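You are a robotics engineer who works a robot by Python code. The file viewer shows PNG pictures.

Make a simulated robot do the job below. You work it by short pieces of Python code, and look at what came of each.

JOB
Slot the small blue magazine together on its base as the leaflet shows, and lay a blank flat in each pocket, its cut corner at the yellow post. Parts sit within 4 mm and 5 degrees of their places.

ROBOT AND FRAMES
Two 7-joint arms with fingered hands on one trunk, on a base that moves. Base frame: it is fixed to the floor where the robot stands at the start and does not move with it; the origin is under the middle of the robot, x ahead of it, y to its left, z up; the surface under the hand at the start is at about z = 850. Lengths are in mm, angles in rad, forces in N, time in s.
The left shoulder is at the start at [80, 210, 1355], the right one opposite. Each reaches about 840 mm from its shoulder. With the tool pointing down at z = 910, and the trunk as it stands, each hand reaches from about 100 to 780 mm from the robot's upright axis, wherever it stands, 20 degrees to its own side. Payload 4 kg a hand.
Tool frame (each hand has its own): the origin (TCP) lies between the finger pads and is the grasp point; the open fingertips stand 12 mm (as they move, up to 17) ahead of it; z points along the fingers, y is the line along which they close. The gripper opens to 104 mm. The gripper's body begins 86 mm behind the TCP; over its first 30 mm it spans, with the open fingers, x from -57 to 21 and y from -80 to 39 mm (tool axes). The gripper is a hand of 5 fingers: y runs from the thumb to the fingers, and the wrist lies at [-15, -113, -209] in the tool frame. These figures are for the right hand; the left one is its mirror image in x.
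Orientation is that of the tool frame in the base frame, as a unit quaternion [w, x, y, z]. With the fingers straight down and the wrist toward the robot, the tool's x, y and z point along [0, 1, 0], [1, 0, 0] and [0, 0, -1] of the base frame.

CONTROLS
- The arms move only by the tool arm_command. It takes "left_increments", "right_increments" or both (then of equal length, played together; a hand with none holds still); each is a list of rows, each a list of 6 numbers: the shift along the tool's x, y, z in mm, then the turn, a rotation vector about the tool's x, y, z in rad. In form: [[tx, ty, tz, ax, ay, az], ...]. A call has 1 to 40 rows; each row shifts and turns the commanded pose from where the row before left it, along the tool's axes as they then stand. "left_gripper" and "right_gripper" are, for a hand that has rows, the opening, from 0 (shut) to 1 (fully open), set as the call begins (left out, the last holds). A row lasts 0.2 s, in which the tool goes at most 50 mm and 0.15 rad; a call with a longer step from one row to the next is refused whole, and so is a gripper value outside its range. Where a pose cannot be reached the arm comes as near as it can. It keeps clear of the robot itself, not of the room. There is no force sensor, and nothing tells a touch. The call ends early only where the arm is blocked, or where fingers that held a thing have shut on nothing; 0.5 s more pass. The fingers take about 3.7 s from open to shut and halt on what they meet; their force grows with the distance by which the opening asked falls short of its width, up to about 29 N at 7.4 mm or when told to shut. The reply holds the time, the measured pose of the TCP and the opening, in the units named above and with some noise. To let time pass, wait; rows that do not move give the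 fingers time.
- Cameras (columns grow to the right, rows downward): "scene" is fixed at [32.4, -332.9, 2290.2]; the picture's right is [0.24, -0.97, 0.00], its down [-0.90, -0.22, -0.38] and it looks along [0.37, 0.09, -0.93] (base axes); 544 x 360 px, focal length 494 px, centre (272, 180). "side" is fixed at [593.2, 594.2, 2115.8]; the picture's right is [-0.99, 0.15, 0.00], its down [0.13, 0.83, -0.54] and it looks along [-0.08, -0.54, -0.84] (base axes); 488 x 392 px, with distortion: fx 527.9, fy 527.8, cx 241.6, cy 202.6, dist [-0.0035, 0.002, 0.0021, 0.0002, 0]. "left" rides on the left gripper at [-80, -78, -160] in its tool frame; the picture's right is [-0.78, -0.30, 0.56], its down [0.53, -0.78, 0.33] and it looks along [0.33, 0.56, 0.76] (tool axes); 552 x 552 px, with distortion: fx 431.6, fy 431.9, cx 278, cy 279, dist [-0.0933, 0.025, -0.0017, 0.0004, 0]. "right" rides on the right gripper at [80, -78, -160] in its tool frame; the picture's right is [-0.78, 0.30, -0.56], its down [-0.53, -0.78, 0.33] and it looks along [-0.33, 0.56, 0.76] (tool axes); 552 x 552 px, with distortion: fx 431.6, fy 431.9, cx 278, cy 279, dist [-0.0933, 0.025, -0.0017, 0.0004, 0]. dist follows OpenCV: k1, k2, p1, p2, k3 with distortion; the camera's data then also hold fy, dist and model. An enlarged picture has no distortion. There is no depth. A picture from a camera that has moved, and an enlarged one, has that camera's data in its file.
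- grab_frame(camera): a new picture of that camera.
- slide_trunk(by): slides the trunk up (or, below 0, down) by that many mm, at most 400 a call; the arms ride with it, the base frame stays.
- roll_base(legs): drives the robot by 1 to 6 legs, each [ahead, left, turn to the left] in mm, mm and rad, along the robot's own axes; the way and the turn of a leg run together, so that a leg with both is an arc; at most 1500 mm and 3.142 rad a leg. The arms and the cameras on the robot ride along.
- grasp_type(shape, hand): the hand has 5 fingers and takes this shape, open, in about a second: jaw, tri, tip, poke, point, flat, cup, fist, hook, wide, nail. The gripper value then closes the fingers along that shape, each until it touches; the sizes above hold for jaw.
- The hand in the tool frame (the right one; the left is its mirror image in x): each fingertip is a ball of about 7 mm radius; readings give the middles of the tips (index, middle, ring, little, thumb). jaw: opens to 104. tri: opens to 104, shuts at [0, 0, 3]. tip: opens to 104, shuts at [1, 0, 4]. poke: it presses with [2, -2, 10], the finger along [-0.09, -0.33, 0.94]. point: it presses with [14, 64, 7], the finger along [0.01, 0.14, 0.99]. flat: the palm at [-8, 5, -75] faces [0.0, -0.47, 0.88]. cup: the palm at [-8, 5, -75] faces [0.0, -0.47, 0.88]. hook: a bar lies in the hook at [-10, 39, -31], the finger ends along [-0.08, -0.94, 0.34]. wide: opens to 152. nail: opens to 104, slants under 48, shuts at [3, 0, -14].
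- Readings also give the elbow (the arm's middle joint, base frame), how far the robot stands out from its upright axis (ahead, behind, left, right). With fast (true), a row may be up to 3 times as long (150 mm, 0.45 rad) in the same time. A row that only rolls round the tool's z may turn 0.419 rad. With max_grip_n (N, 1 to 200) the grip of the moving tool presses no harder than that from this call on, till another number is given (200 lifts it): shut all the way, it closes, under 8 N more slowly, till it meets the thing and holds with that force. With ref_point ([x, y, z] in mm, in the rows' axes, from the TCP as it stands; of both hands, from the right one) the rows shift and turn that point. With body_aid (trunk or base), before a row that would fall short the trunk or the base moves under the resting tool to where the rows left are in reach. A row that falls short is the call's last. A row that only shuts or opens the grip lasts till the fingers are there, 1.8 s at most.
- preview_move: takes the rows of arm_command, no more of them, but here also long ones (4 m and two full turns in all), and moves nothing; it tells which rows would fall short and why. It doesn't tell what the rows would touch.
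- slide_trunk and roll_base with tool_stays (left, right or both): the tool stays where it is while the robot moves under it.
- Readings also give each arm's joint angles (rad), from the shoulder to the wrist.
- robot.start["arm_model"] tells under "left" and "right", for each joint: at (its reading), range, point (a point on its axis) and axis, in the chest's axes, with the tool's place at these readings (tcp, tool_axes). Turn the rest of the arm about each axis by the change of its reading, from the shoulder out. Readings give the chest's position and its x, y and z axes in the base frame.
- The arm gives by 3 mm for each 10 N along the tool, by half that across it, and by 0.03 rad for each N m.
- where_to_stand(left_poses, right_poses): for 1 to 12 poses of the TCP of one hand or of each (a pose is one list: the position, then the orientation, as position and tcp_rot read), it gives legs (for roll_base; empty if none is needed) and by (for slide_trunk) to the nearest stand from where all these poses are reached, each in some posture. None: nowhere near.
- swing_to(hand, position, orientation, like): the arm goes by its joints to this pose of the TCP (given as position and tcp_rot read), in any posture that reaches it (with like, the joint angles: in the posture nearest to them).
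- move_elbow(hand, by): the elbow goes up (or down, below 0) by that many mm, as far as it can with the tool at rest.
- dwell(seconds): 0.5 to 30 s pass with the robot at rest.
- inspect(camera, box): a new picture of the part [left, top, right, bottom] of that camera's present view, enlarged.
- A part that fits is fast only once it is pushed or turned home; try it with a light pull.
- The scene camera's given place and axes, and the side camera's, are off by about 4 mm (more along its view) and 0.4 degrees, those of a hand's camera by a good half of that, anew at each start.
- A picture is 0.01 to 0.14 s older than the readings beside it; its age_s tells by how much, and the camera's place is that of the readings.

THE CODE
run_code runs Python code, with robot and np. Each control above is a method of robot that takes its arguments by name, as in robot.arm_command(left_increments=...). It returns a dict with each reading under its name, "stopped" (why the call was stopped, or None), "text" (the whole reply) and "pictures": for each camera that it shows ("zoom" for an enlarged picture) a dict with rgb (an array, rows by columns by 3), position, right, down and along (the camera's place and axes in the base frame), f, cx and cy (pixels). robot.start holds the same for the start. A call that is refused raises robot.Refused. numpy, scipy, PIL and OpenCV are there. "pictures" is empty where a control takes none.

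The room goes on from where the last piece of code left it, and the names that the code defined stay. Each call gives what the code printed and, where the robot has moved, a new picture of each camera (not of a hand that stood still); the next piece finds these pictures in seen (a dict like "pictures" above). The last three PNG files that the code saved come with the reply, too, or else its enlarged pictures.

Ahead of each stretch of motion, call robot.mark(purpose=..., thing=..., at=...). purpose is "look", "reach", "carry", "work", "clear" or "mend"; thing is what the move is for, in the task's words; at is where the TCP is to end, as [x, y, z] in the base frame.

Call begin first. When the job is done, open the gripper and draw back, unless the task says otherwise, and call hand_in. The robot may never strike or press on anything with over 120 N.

Request:
begin()

```text
The code runs in /workdir/runs/start0.
clock: 0.0
left_position: [486.4, 215.1, 1170.8]
left_tcp_rot: [-0.001, 0.707, 0.707, 0.0]
left_opening: 103.8
left_shape: jaw
left_fingertips: [[-5.8, 57.8, 2.8], [11.0, 59.7, 3.9], [28.0, 59.7, 0.4], [43.1, 57.7, -18.5], [-0.7, -59.2, 1.7]]
left_joint angles: [0.122, 0.661, -0.065, 2.0, 0.082, -2.012, 0.002]
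left_elbow: [248.6, 233.3, 1103.4]
right_position: [514.9, -279.4, 1179.4]
right_tcp_rot: [0.001, 0.707, 0.707, 0.0]
right_opening: 103.7
right_shape: jaw
right_fingertips: [[6.0, 58.1, 3.8], [-11.1, 58.9, 3.6], [-27.9, 58.8, 0.1], [-43.0, 56.5, -19.2], [0.4, -59.0, 2.6]]
right_joint angles: [0.59, 0.801, -0.421, 1.848, 0.433, -1.892, 0.101]
right_elbow: [245.4, -329.4, 1134.8]
trunk travel left (down, up): [-730.0, 110.0]
robot x, y, heading: [-1.6, 1.4, 0.001]
stands out: [590.0, 270.0, 282.0, 391.0]
chest position: [3.4, -0.7, 1355.4]
chest axes: [[1.0, 0.0, -0.0026], [0.0, 1.0, 0.0003], [0.0026, -0.0003, 1.0]]
at 0 s; pictures: scene, right, left, side
```

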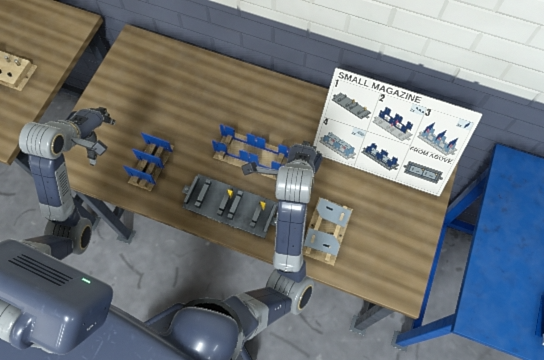

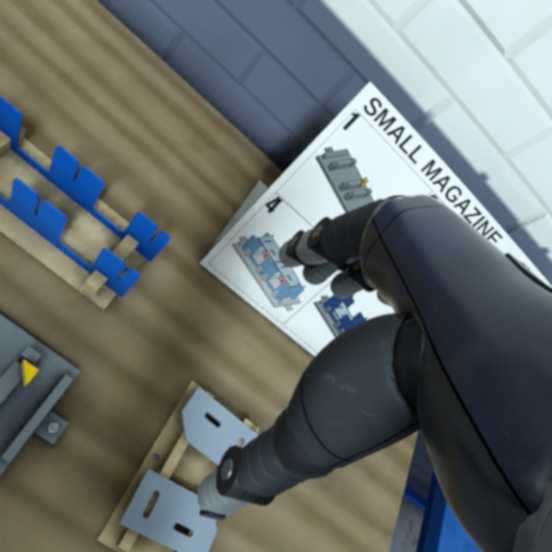

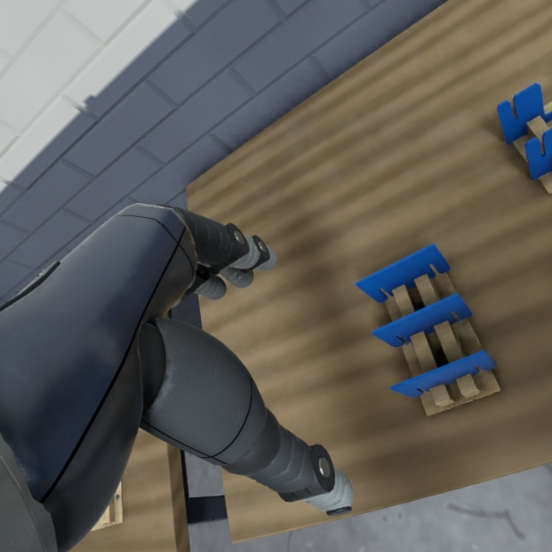

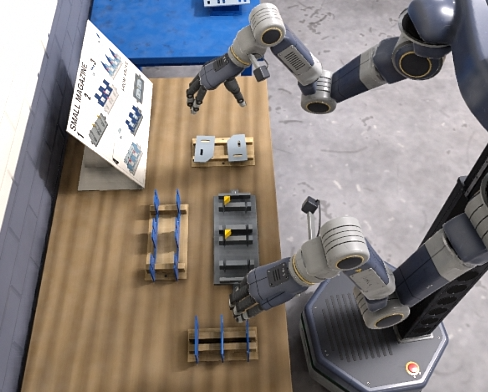

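```python
from PIL import Image
import os
print(robot.start.keys())
print(robot.start['arm_model'])
for k,v in robot.start['pictures'].items():
    print(k,{a:(b if a!='rgb' else b.shape) for a,b in v.items()})
r=robot.inspect(camera='scene',box=[310,60,490,200])
print({a:(b if a!='rgb' else b.shape) for a,b in r['pictures']['zoom'].items()})
print(r['text'])
```

```text
dict_keys(['stopped', 'text', 'clock', 'left_position', 'left_tcp_rot', 'left_opening', 'left_shape', 'left_fingertips', 'left_joint angles', 'left_elbow', 'right_position', 'right_tcp_rot', 'right_opening', 'right_shape', 'right_fingertips', 'right_joint angles', 'right_elbow', 'trunk travel left (down, up)', 'robot x, y, heading', 'stands out', 'chest position', 'chest axes', 'pictures', 'arm_model'])
{'left': {'at': [0.12182, 0.66218, -0.06388, 1.99927, 0.08238, -2.01202, 0.00192], 'range': [[-1.8675, 1.8675], [-1.15192, 2.16421], [-2.56563, 2.56563], [0.03491, 2.56563], [-2.86234, 2.86234], [-2.00713, 2.00713], [-3.00197, 3.00197]], 'point': [[76.3, 210.5, 70.2], [76.4, 210.5, 0.2], [131.6, 217.2, -70.6], [244.4, 232.2, -248.2], [271.0, 230.4, -153.8], [365.2, 230.1, 27.1], [407.6, 230.1, -28.6]], 'axis': [[-0.0026, 0.0003, 1.0], [0.1216, -0.9926, 0.0007], [-0.6123, -0.0745, 0.7871], [0.0715, -0.9967, -0.0387], [-0.4617, 0.0014, -0.887], [-0.0016, -1.0, -0.0007], [-0.605, 0.0004, 0.7962]], 'slides': [False, False, False, False, False, False, False], 'tcp': [479.5, 215.0, -181.7], 'tool_axes': [[0.0001, 1.0, -0.0004], [1.0, -0.0001, 0.004], [0.004, -0.0004, -1.0]]}, 'right': {'at': [0.58957, 0.80146, -0.41993, 1.84795, 0.43267, -1.89229, 0.10123], 'range': [[-1.8675, 1.8675], [-1.15192, 2.16421], [-2.56563, 2.56563], [0.03491, 2.56563], [-2.86234, 2.86234], [-2.00713, 2.00713], [-3.00197, 3.00197]],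 'point': [[76.3, -209.5, 70.4], [76.4, -209.5, 0.4], [130.3, -245.5, -62.1], [241.1, -329.2, -221.0], [279.2, -312.2, -132.2], [393.5, -292.7, 35.6], [435.9, -292.7, -20.1]], 'axis': [[0.0026, -0.0003, -1.0], [-0.5561, -0.8311, -0.0012], [0.5989, -0.3997, -0.6939], [-0.2728, -0.9165, 0.2925], [0.5603, 0.0958, 0.8228], [0.0802, -0.9949, 0.0613], [0.6051, -0.0002, -0.7961]], 'slides': [False, False, False, False, False, False, False], 'tcp': [507.8, -277.7, -173.1], 'tool_axes': [[0.0003, 1.0, -0.0001], [1.0, -0.0003, 0.0041], [0.0041, -0.0001, -1.0]]}}
scene {'position': array([  32.4, -332.9, 2290.2]), 'right': array([ 0.2423, -0.9702,  0.    ]), 'down': array([-0.8984, -0.2244, -0.3774]), 'along': array([ 0.3662,  0.0915, -0.926 ]), 'f': 494.5, 'cx': 272.0, 'cy': 180.0, 'age_s': 0.016, 'rgb': (360, 544, 3)}
right {'position': array([ 436.1, -197.9, 1339.1]), 'right': array([ 0.2977, -0.7764,  0.5554]), 'down': array([-0.7774, -0.5349, -0.331 ]), 'along': array([ 0.5541, -0.3332, -0.7628]), 'f': 431.6, 'cx': 278.0, 'cy': 279.0, 'fy': 431.9, 'dist': array([-0.0933,  0.025 , -0.0017,  0.0004,  0.    ]), 'model': 'radial', 'age_s': 0.035, 'rgb': (552, 552, 3)}
left {'position': array([ 407.7,  133.2, 1331.9]), 'right': array([-0.2968, -0.7757, -0.5571]), 'down': array([-0.7763,  0.5356, -0.3322]), 'along': array([ 0.5561,  0.3339, -0.7611]), 'f': 431.6, 'cx': 278.0, 'cy': 279.0, 'fy': 431.9, 'dist': array([-0.0933,  0.025 , -0.0017,  0.0004,  0.    ]), 'model': 'radial', 'age_s': 0.028, 'rgb': (552, 552, 3)}
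side {'position': array([ 593.2,  594.2, 2115.8]), 'right': array([-0.9883,  0.1527,  0.    ]), 'down': array([ 0.1281,  0.8287, -0.5448]), 'along': array([-0.0832, -0.5384, -0.8386]), 'f': 527.9, 'cx': 241.6, 'cy': 202.6, 'fy': 527.8, 'dist': array([-0.0035,  0.002 ,  0.0021,  0.0002,  0.    ]), 'model': 'radial', 'age_s': 0.04, 'rgb': (392, 488, 3)}
{'position': array([  32.4, -332.9, 2290.2]), 'right': array([ 0.2423, -0.9702,  0.    ]), 'down': array([-0.8984, -0.2244, -0.3774]), 'along': array([ 0.3662,  0.0915, -0.926 ]), 'f': 1271.7, 'cx': -57.1, 'cy': 308.6, 'age_s': 0.016, 'rgb': (360, 544, 3)}
2.57 times; it has an f, cx and cy of its own
at 0 s; pictures: 002_zoom.png
```

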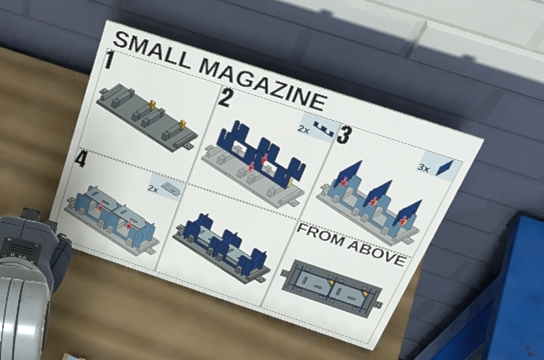

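```python
def zoom(cam,box,name=None,scale=2):
    r=robot.inspect(camera=cam,box=box)
    z=r['pictures']['zoom']
    if name:
        im=Image.fromarray(z['rgb'])
        im=im.resize((im.width*scale,im.height*scale),Image.LANCZOS)
        im.save(name)
    return z
def mont(zs,name,cols=2,scale=1):
    h=max(z['rgb'].shape[0] for z in zs);w=max(z['rgb'].shape[1] for z in zs)
    rows=(len(zs)+cols-1)//cols
    M=np.zeros((rows*h,cols*w,3),np.uint8)
    for i,z in enumerate(zs):
        a=z['rgb'];M[(i//cols)*h:(i//cols)*h+a.shape[0],(i%cols)*w:(i%cols)*w+a.shape[1]]=a
    im=Image.fromarray(M)
    if scale!=1: im=im.resize((int(im.width*scale),int(im.height*scale)),Image.LANCZOS)
    im.save(name)
def bx(cx,cy,w,h=None):
    h=h or w*2/3
    return [cx-w/2,cy-h/2,cx+w/2,cy+h/2]
zs=[zoom('scene',bx(x,y,75)) for x,y in [(352,103),(395,118),(443,133),(338,143),(382,156),(425,168)]]
mont(zs[:2],'a.png',scale=1.6);mont(zs[2:4],'b.png',scale=1.6);mont(zs[4:],'c.png',scale=1.6)
```

```text
at 0 s; pictures: a.png, b.png, c.png
```

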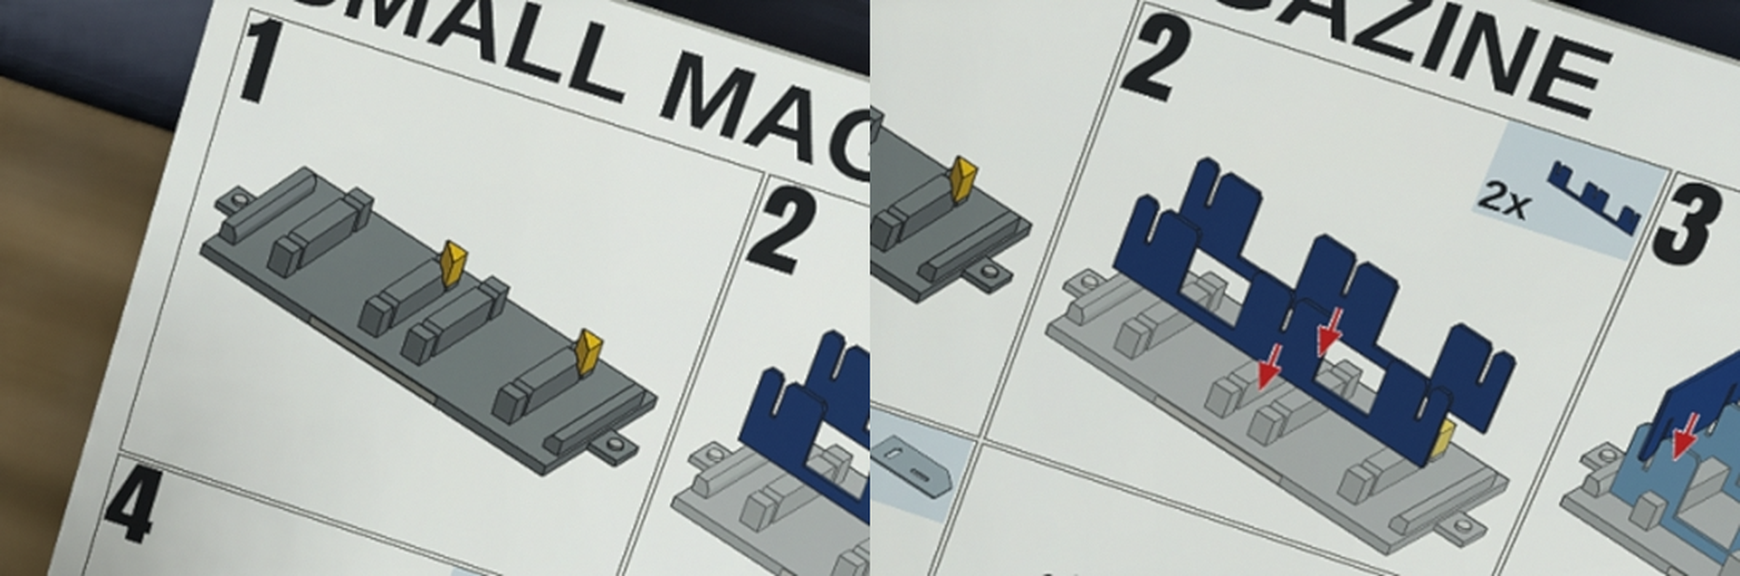

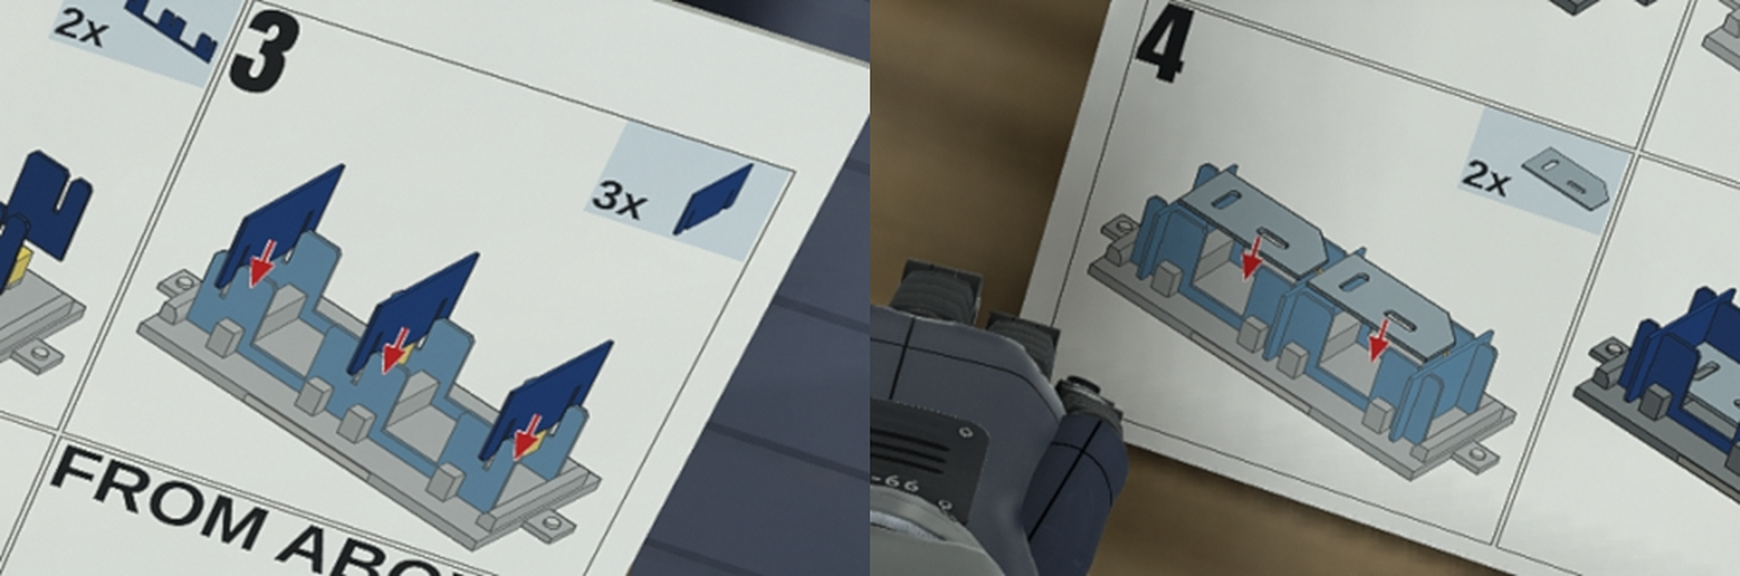

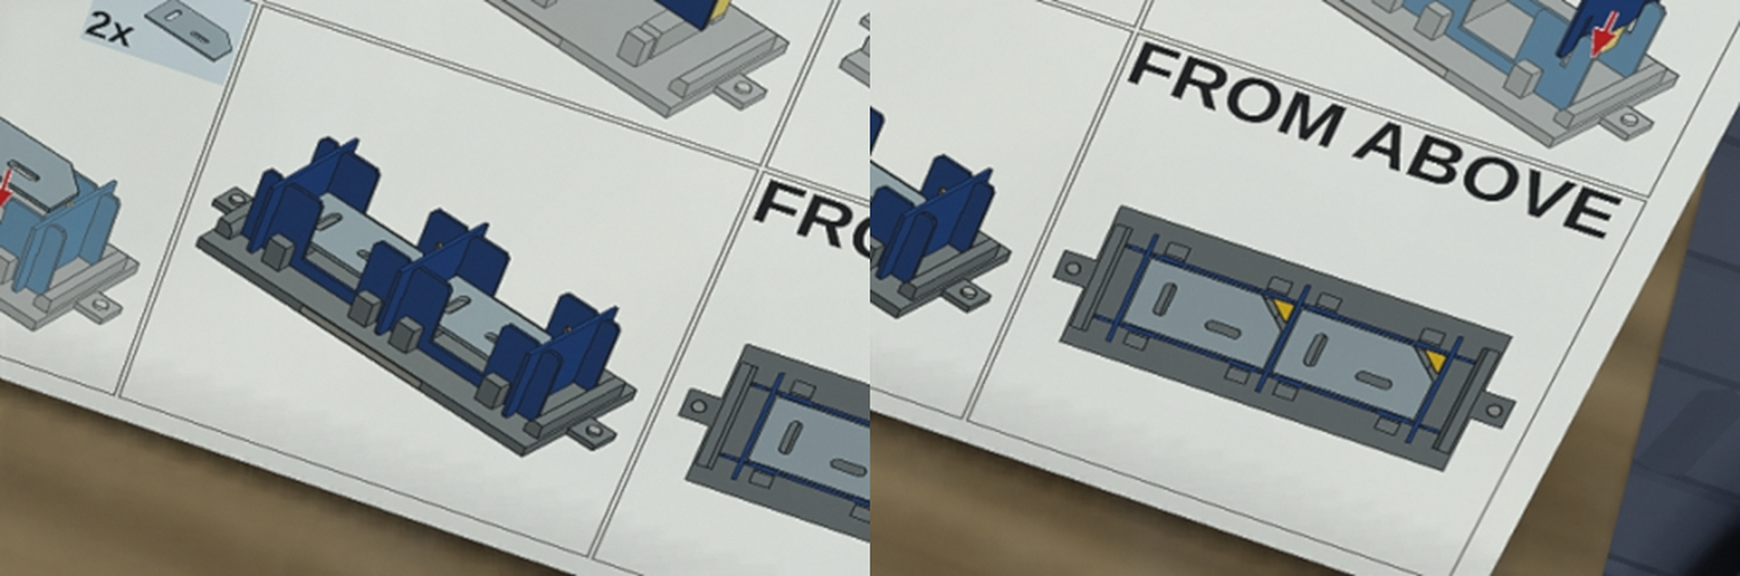

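```python
Z={}
Z['sc_base']=zoom('scene',bx(230,205,120),'a.png')
Z['sc_long']=zoom('scene',bx(252,150,110),'b.png')
Z['sc_cross']=zoom('scene',bx(150,160,110),'c.png')
```

```text
at 0 s; pictures: a.png, b.png, c.png
```

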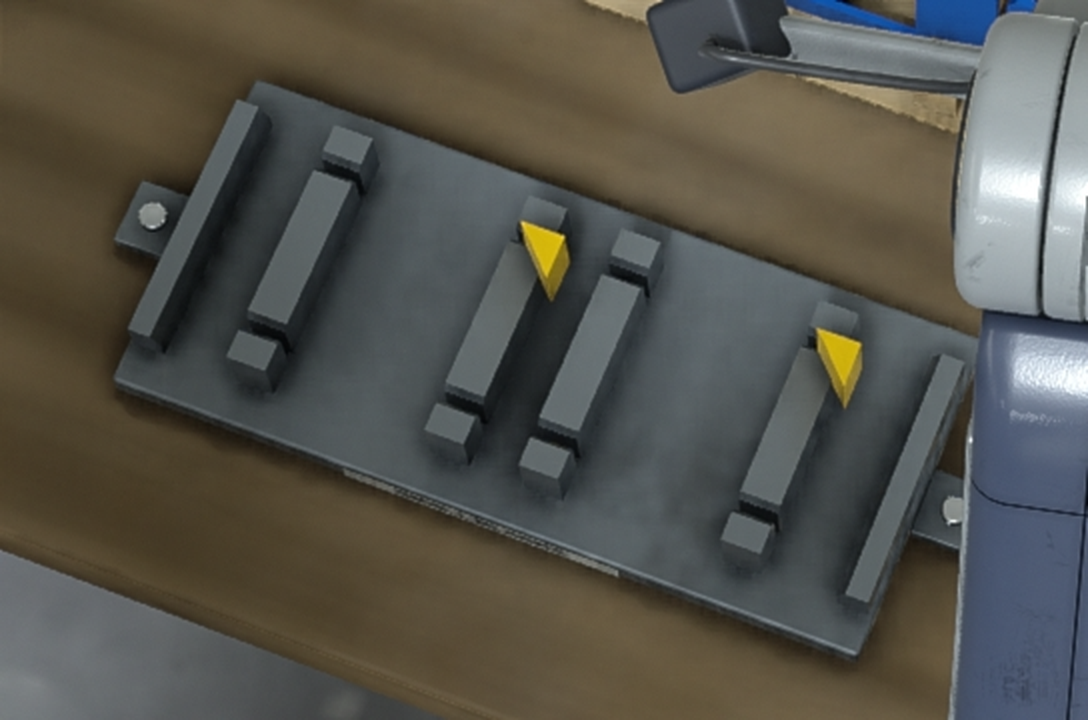

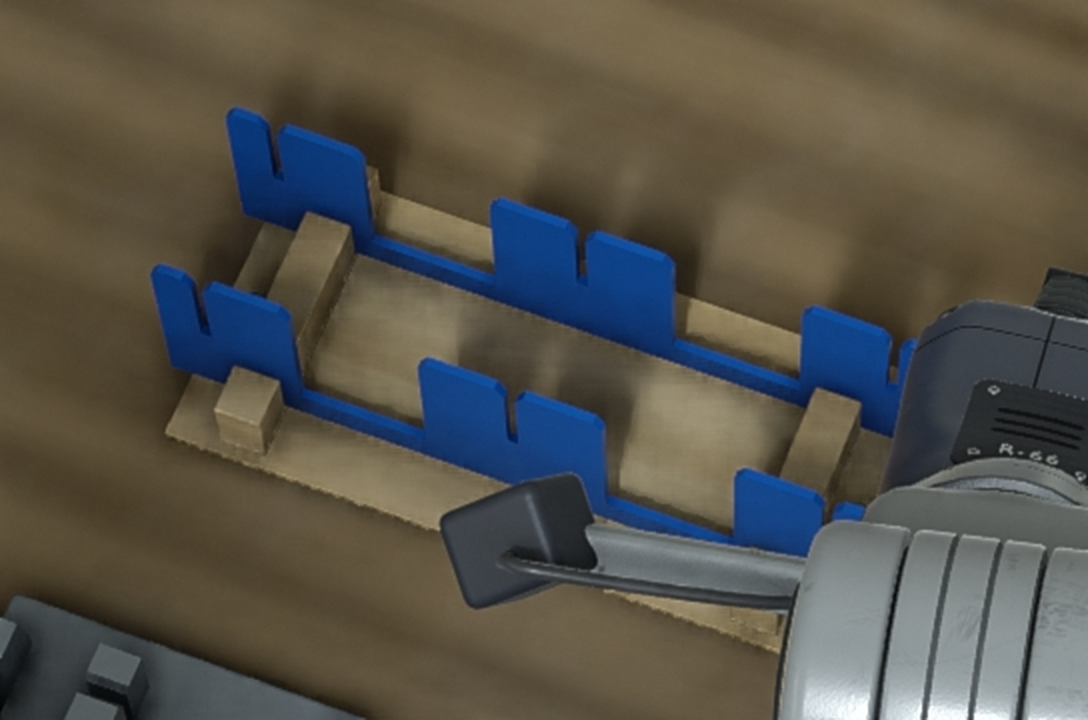

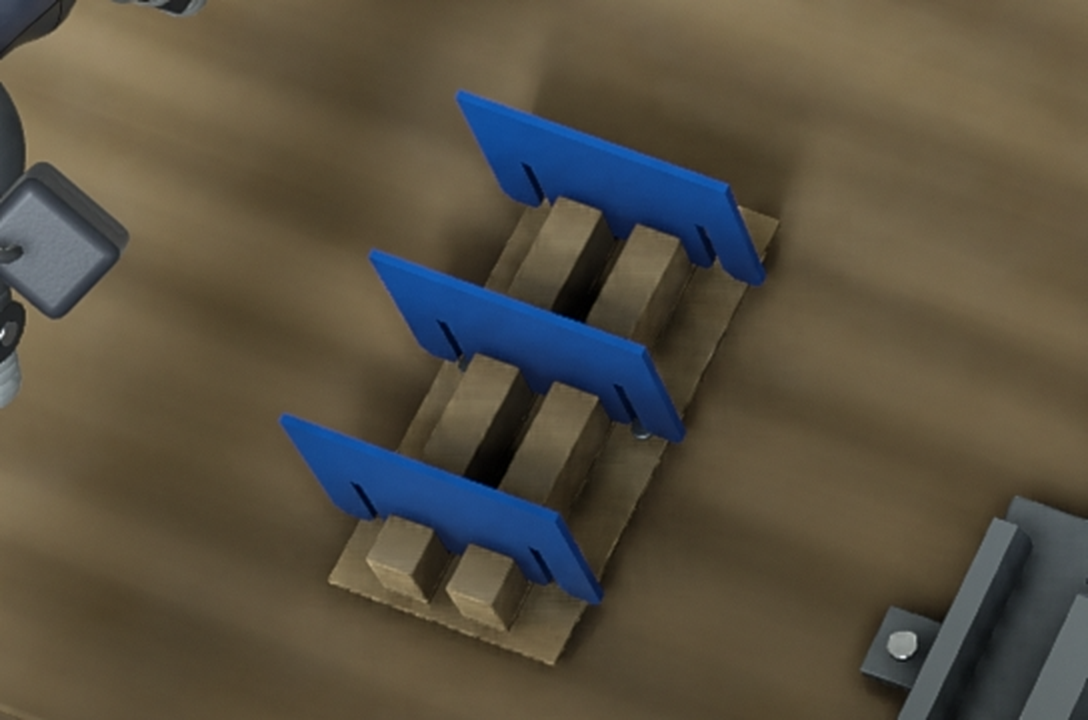

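```python
def sbx(cx,cy,w): return bx(cx,cy,w,w*392/488)
Z['si_base']=zoom('side',sbx(235,238,130),'a.png')
Z['si_long']=zoom('side',sbx(167,236,130),'b.png')
Z['si_cross']=zoom('side',sbx(222,338,90),'c.png')
```

```text
at 0 s; pictures: a.png, b.png, c.png
```

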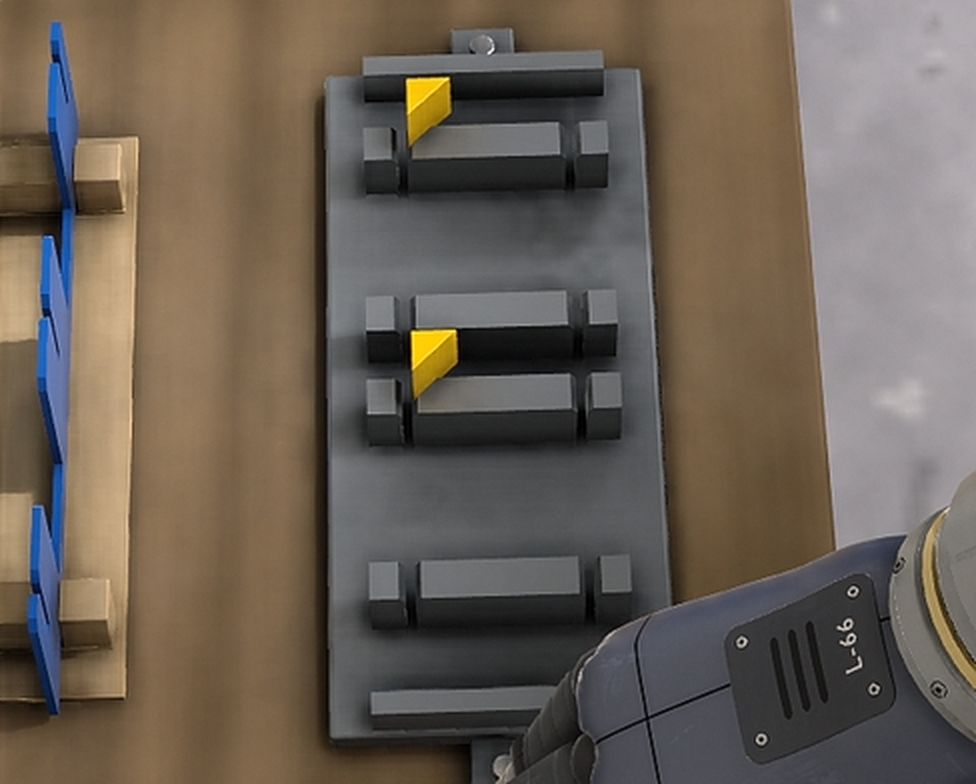

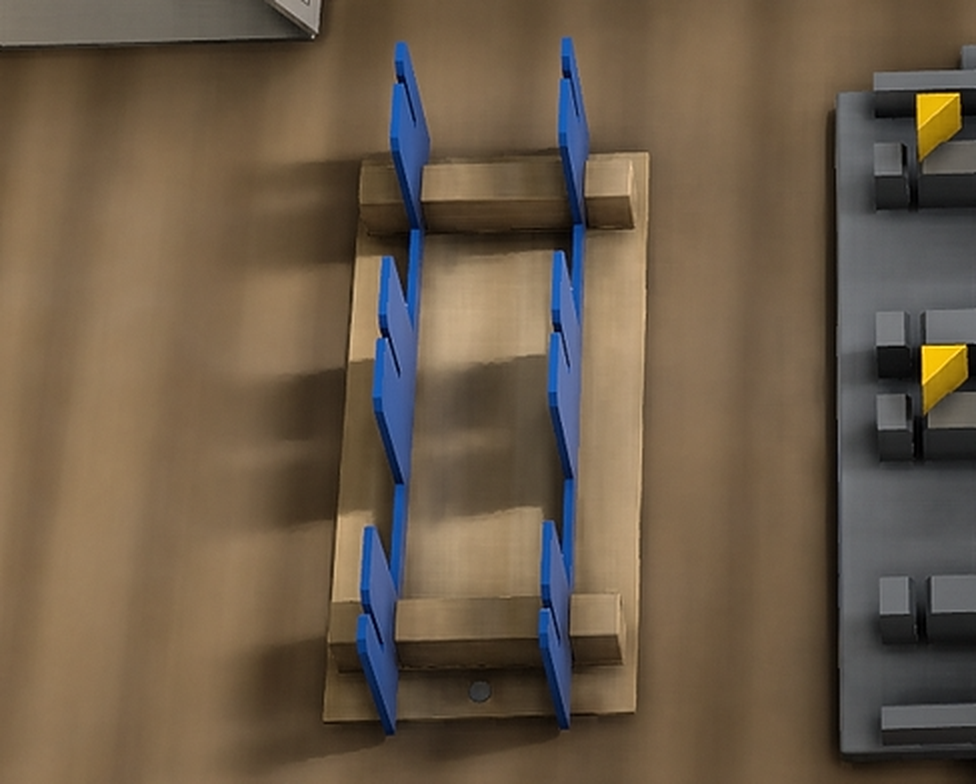

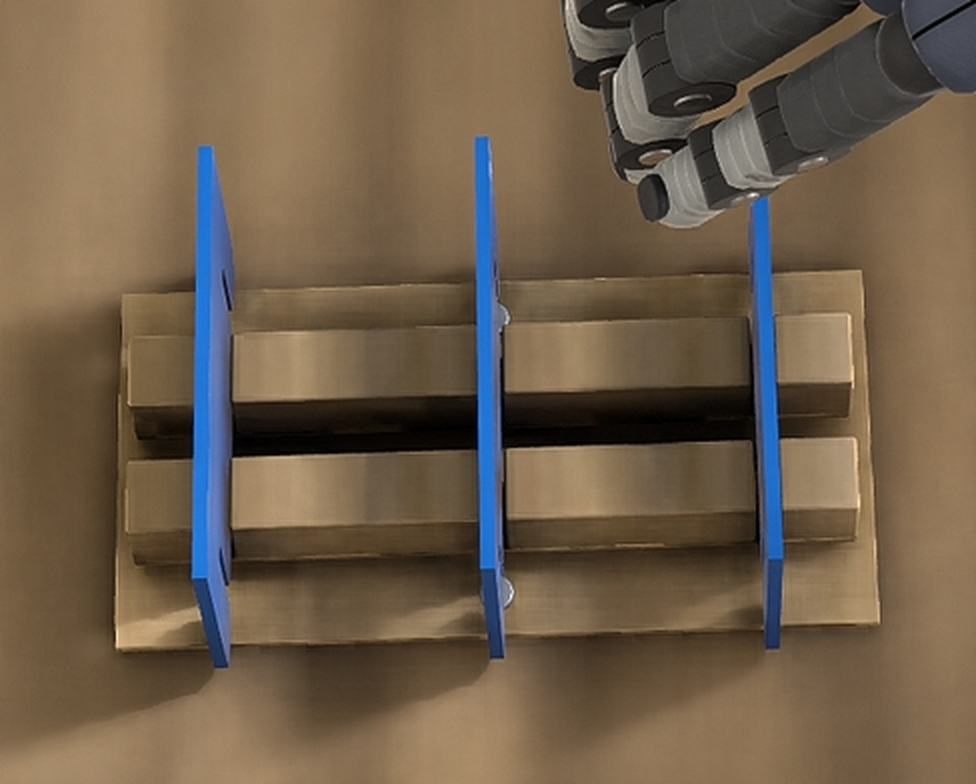

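```python
Z['si_blank']=zoom('side',sbx(223,150,80),'a.png')
Z['sc_blank']=zoom('scene',bx(328,230,110),'b.png')
Z['r_blank']=zoom('right',[90,370,270,550],'c.png')
```

```text
at 0 s; pictures: a.png, b.png, c.png
```

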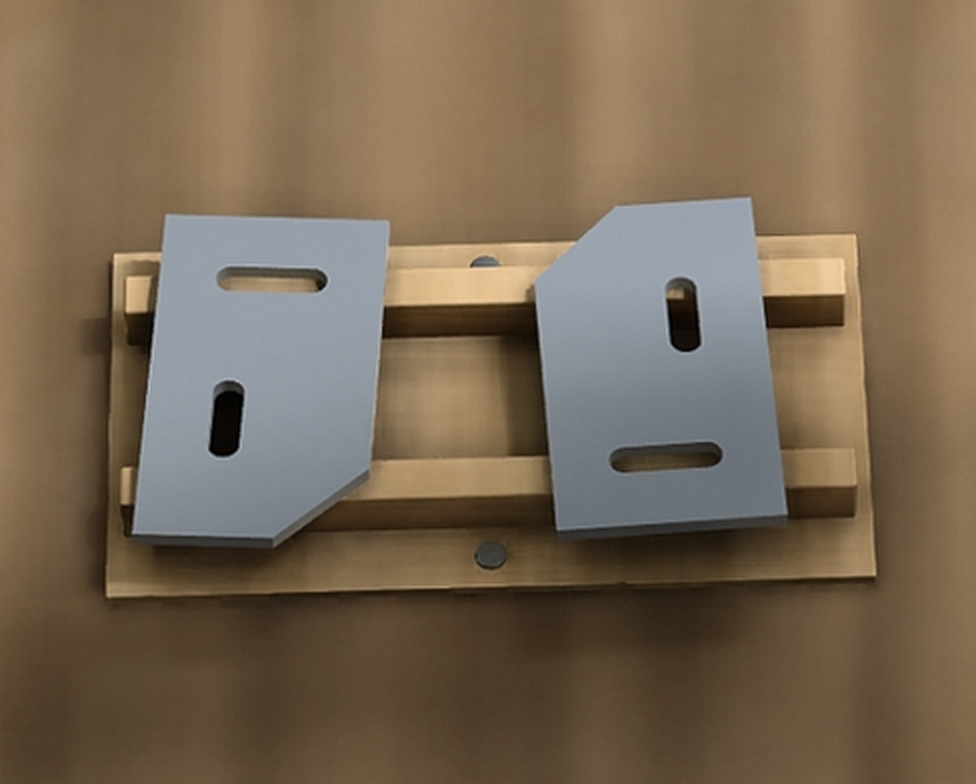

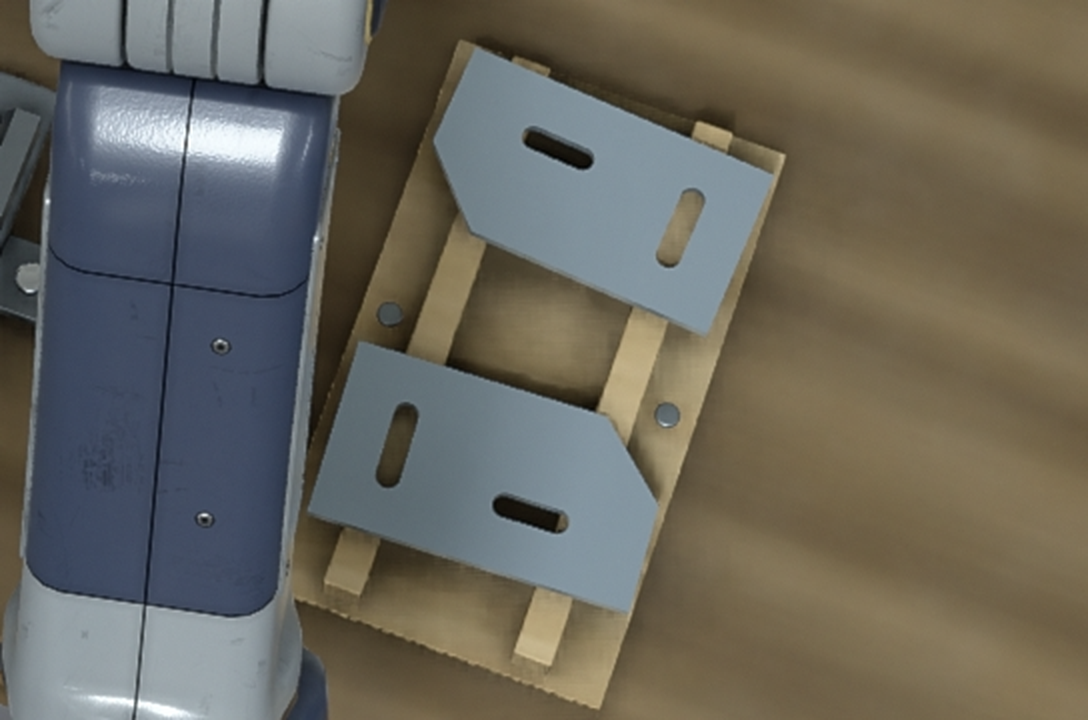

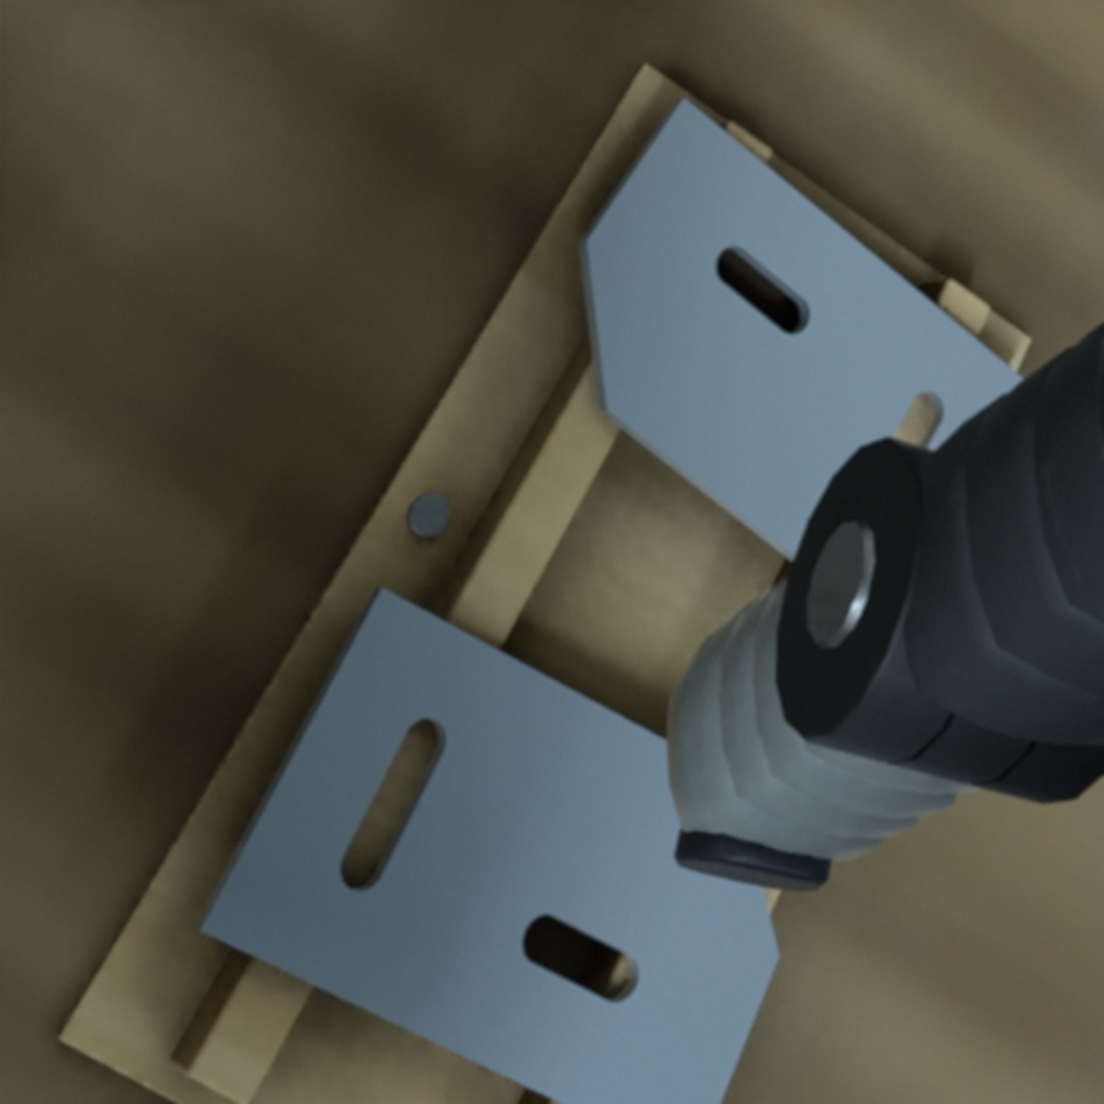

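```python
Z['r_long']=zoom('right',[0,130,190,320],'a.png')
Z['r_base']=zoom('right',[0,320,140,460],'b.png')
Z['l_cross']=zoom('left',[335,230,525,420],'c.png')
```

```text
at 0 s; pictures: a.png, b.png, c.png
```

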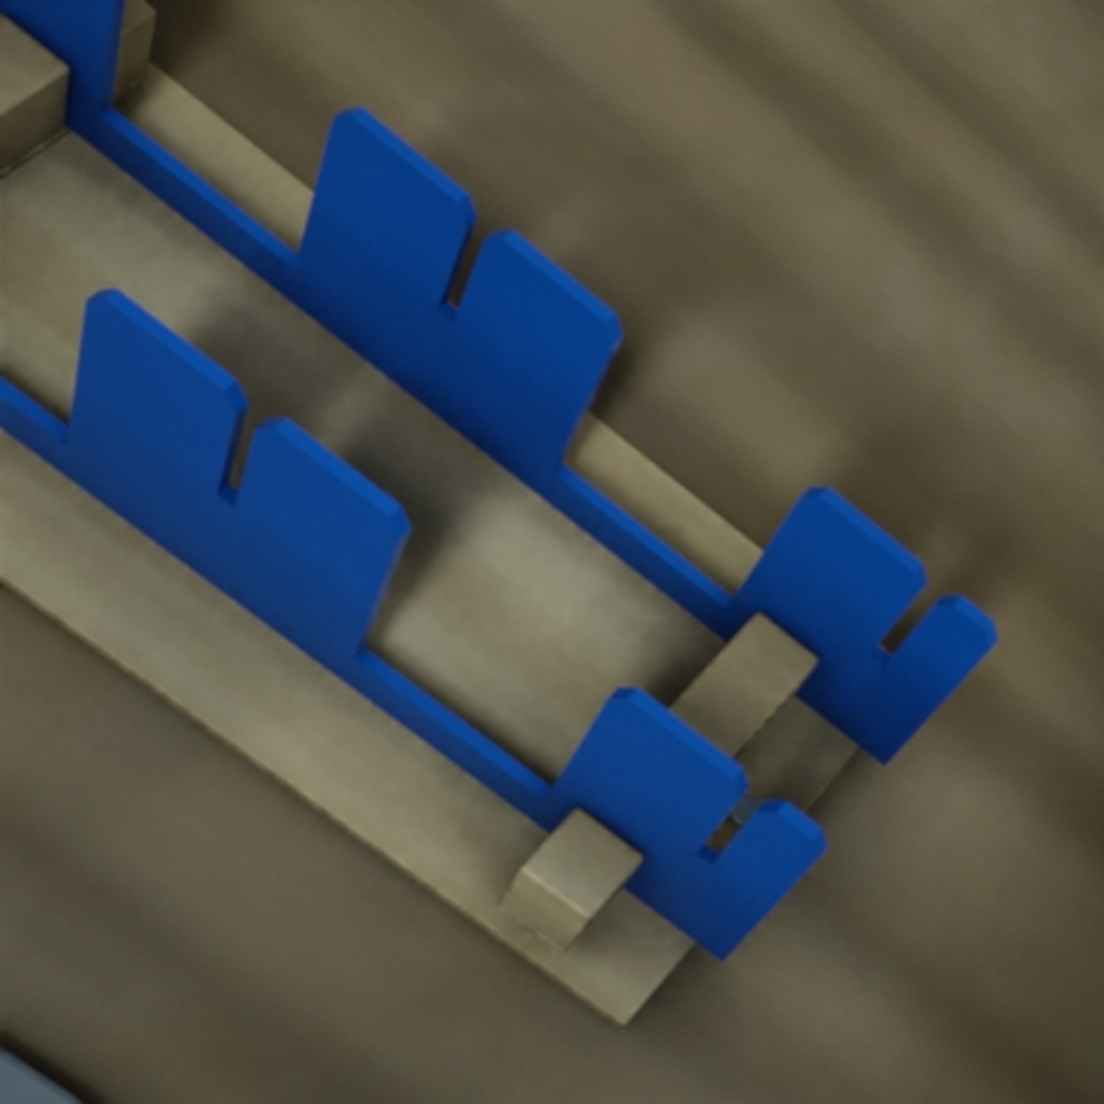

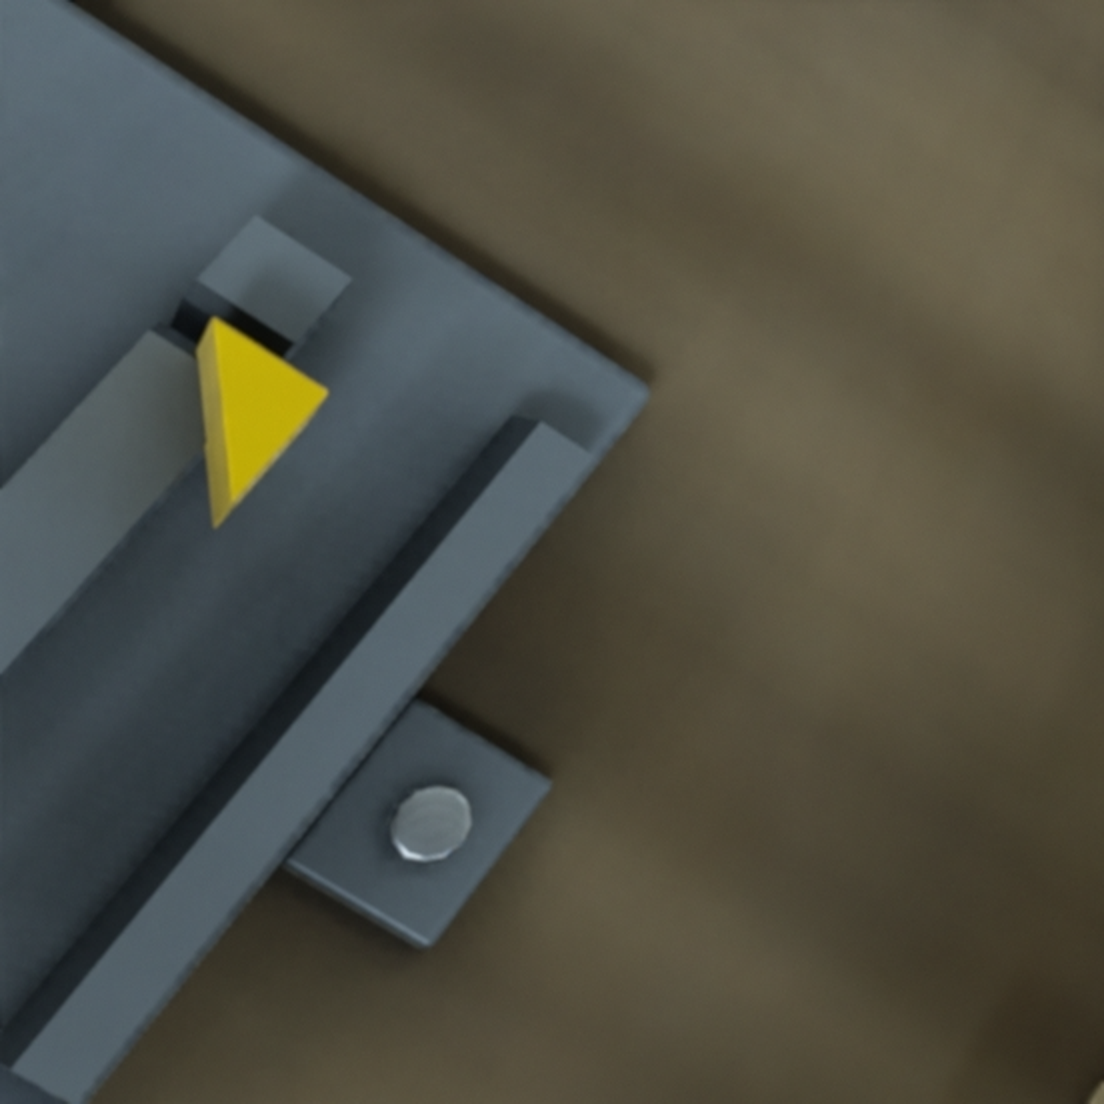

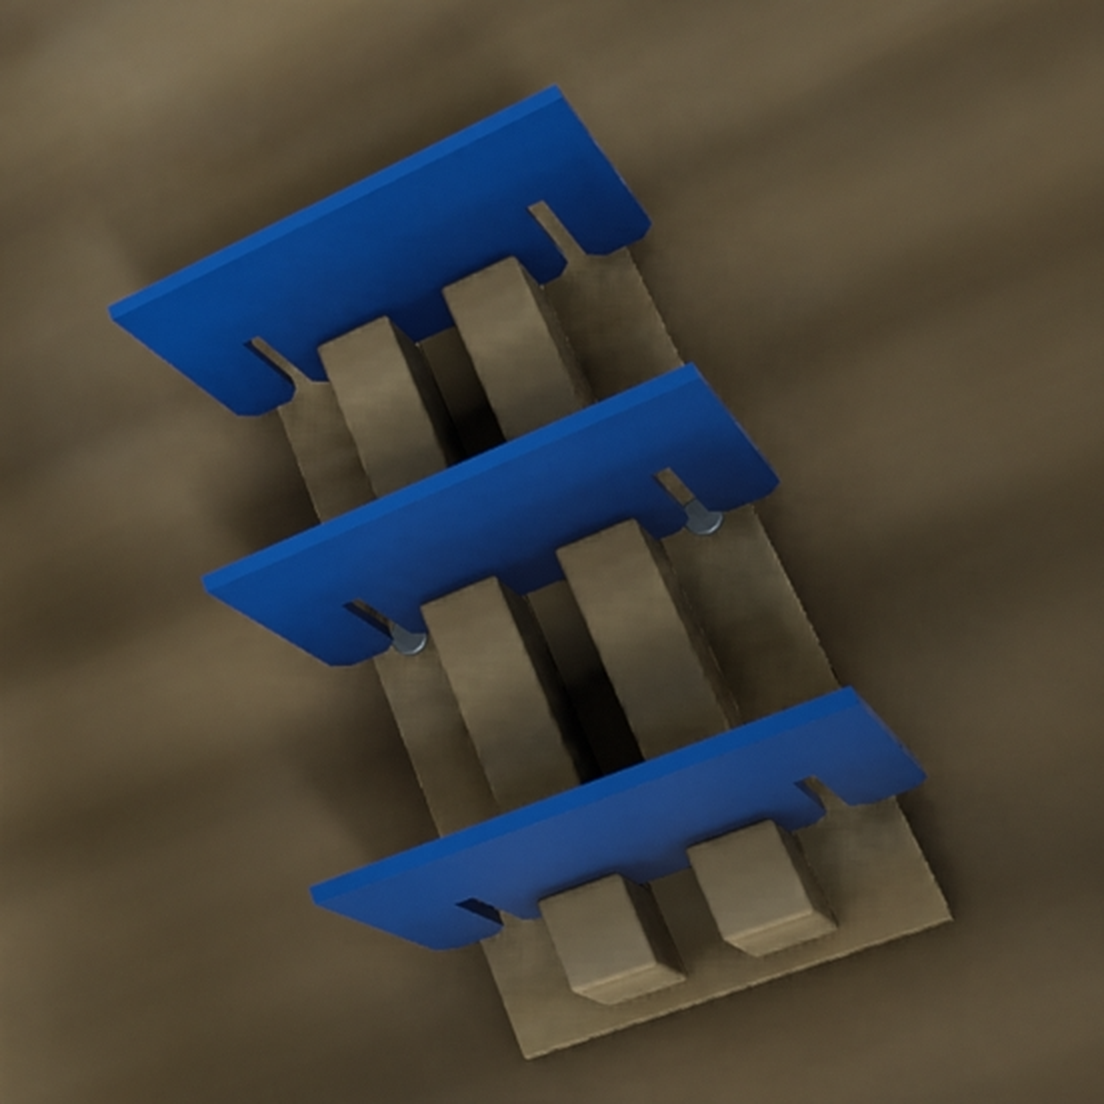

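```python
Z['l_long']=zoom('left',[432,70,552,190],'a.png')
```

```text
at 0 s; pictures: a.png
```

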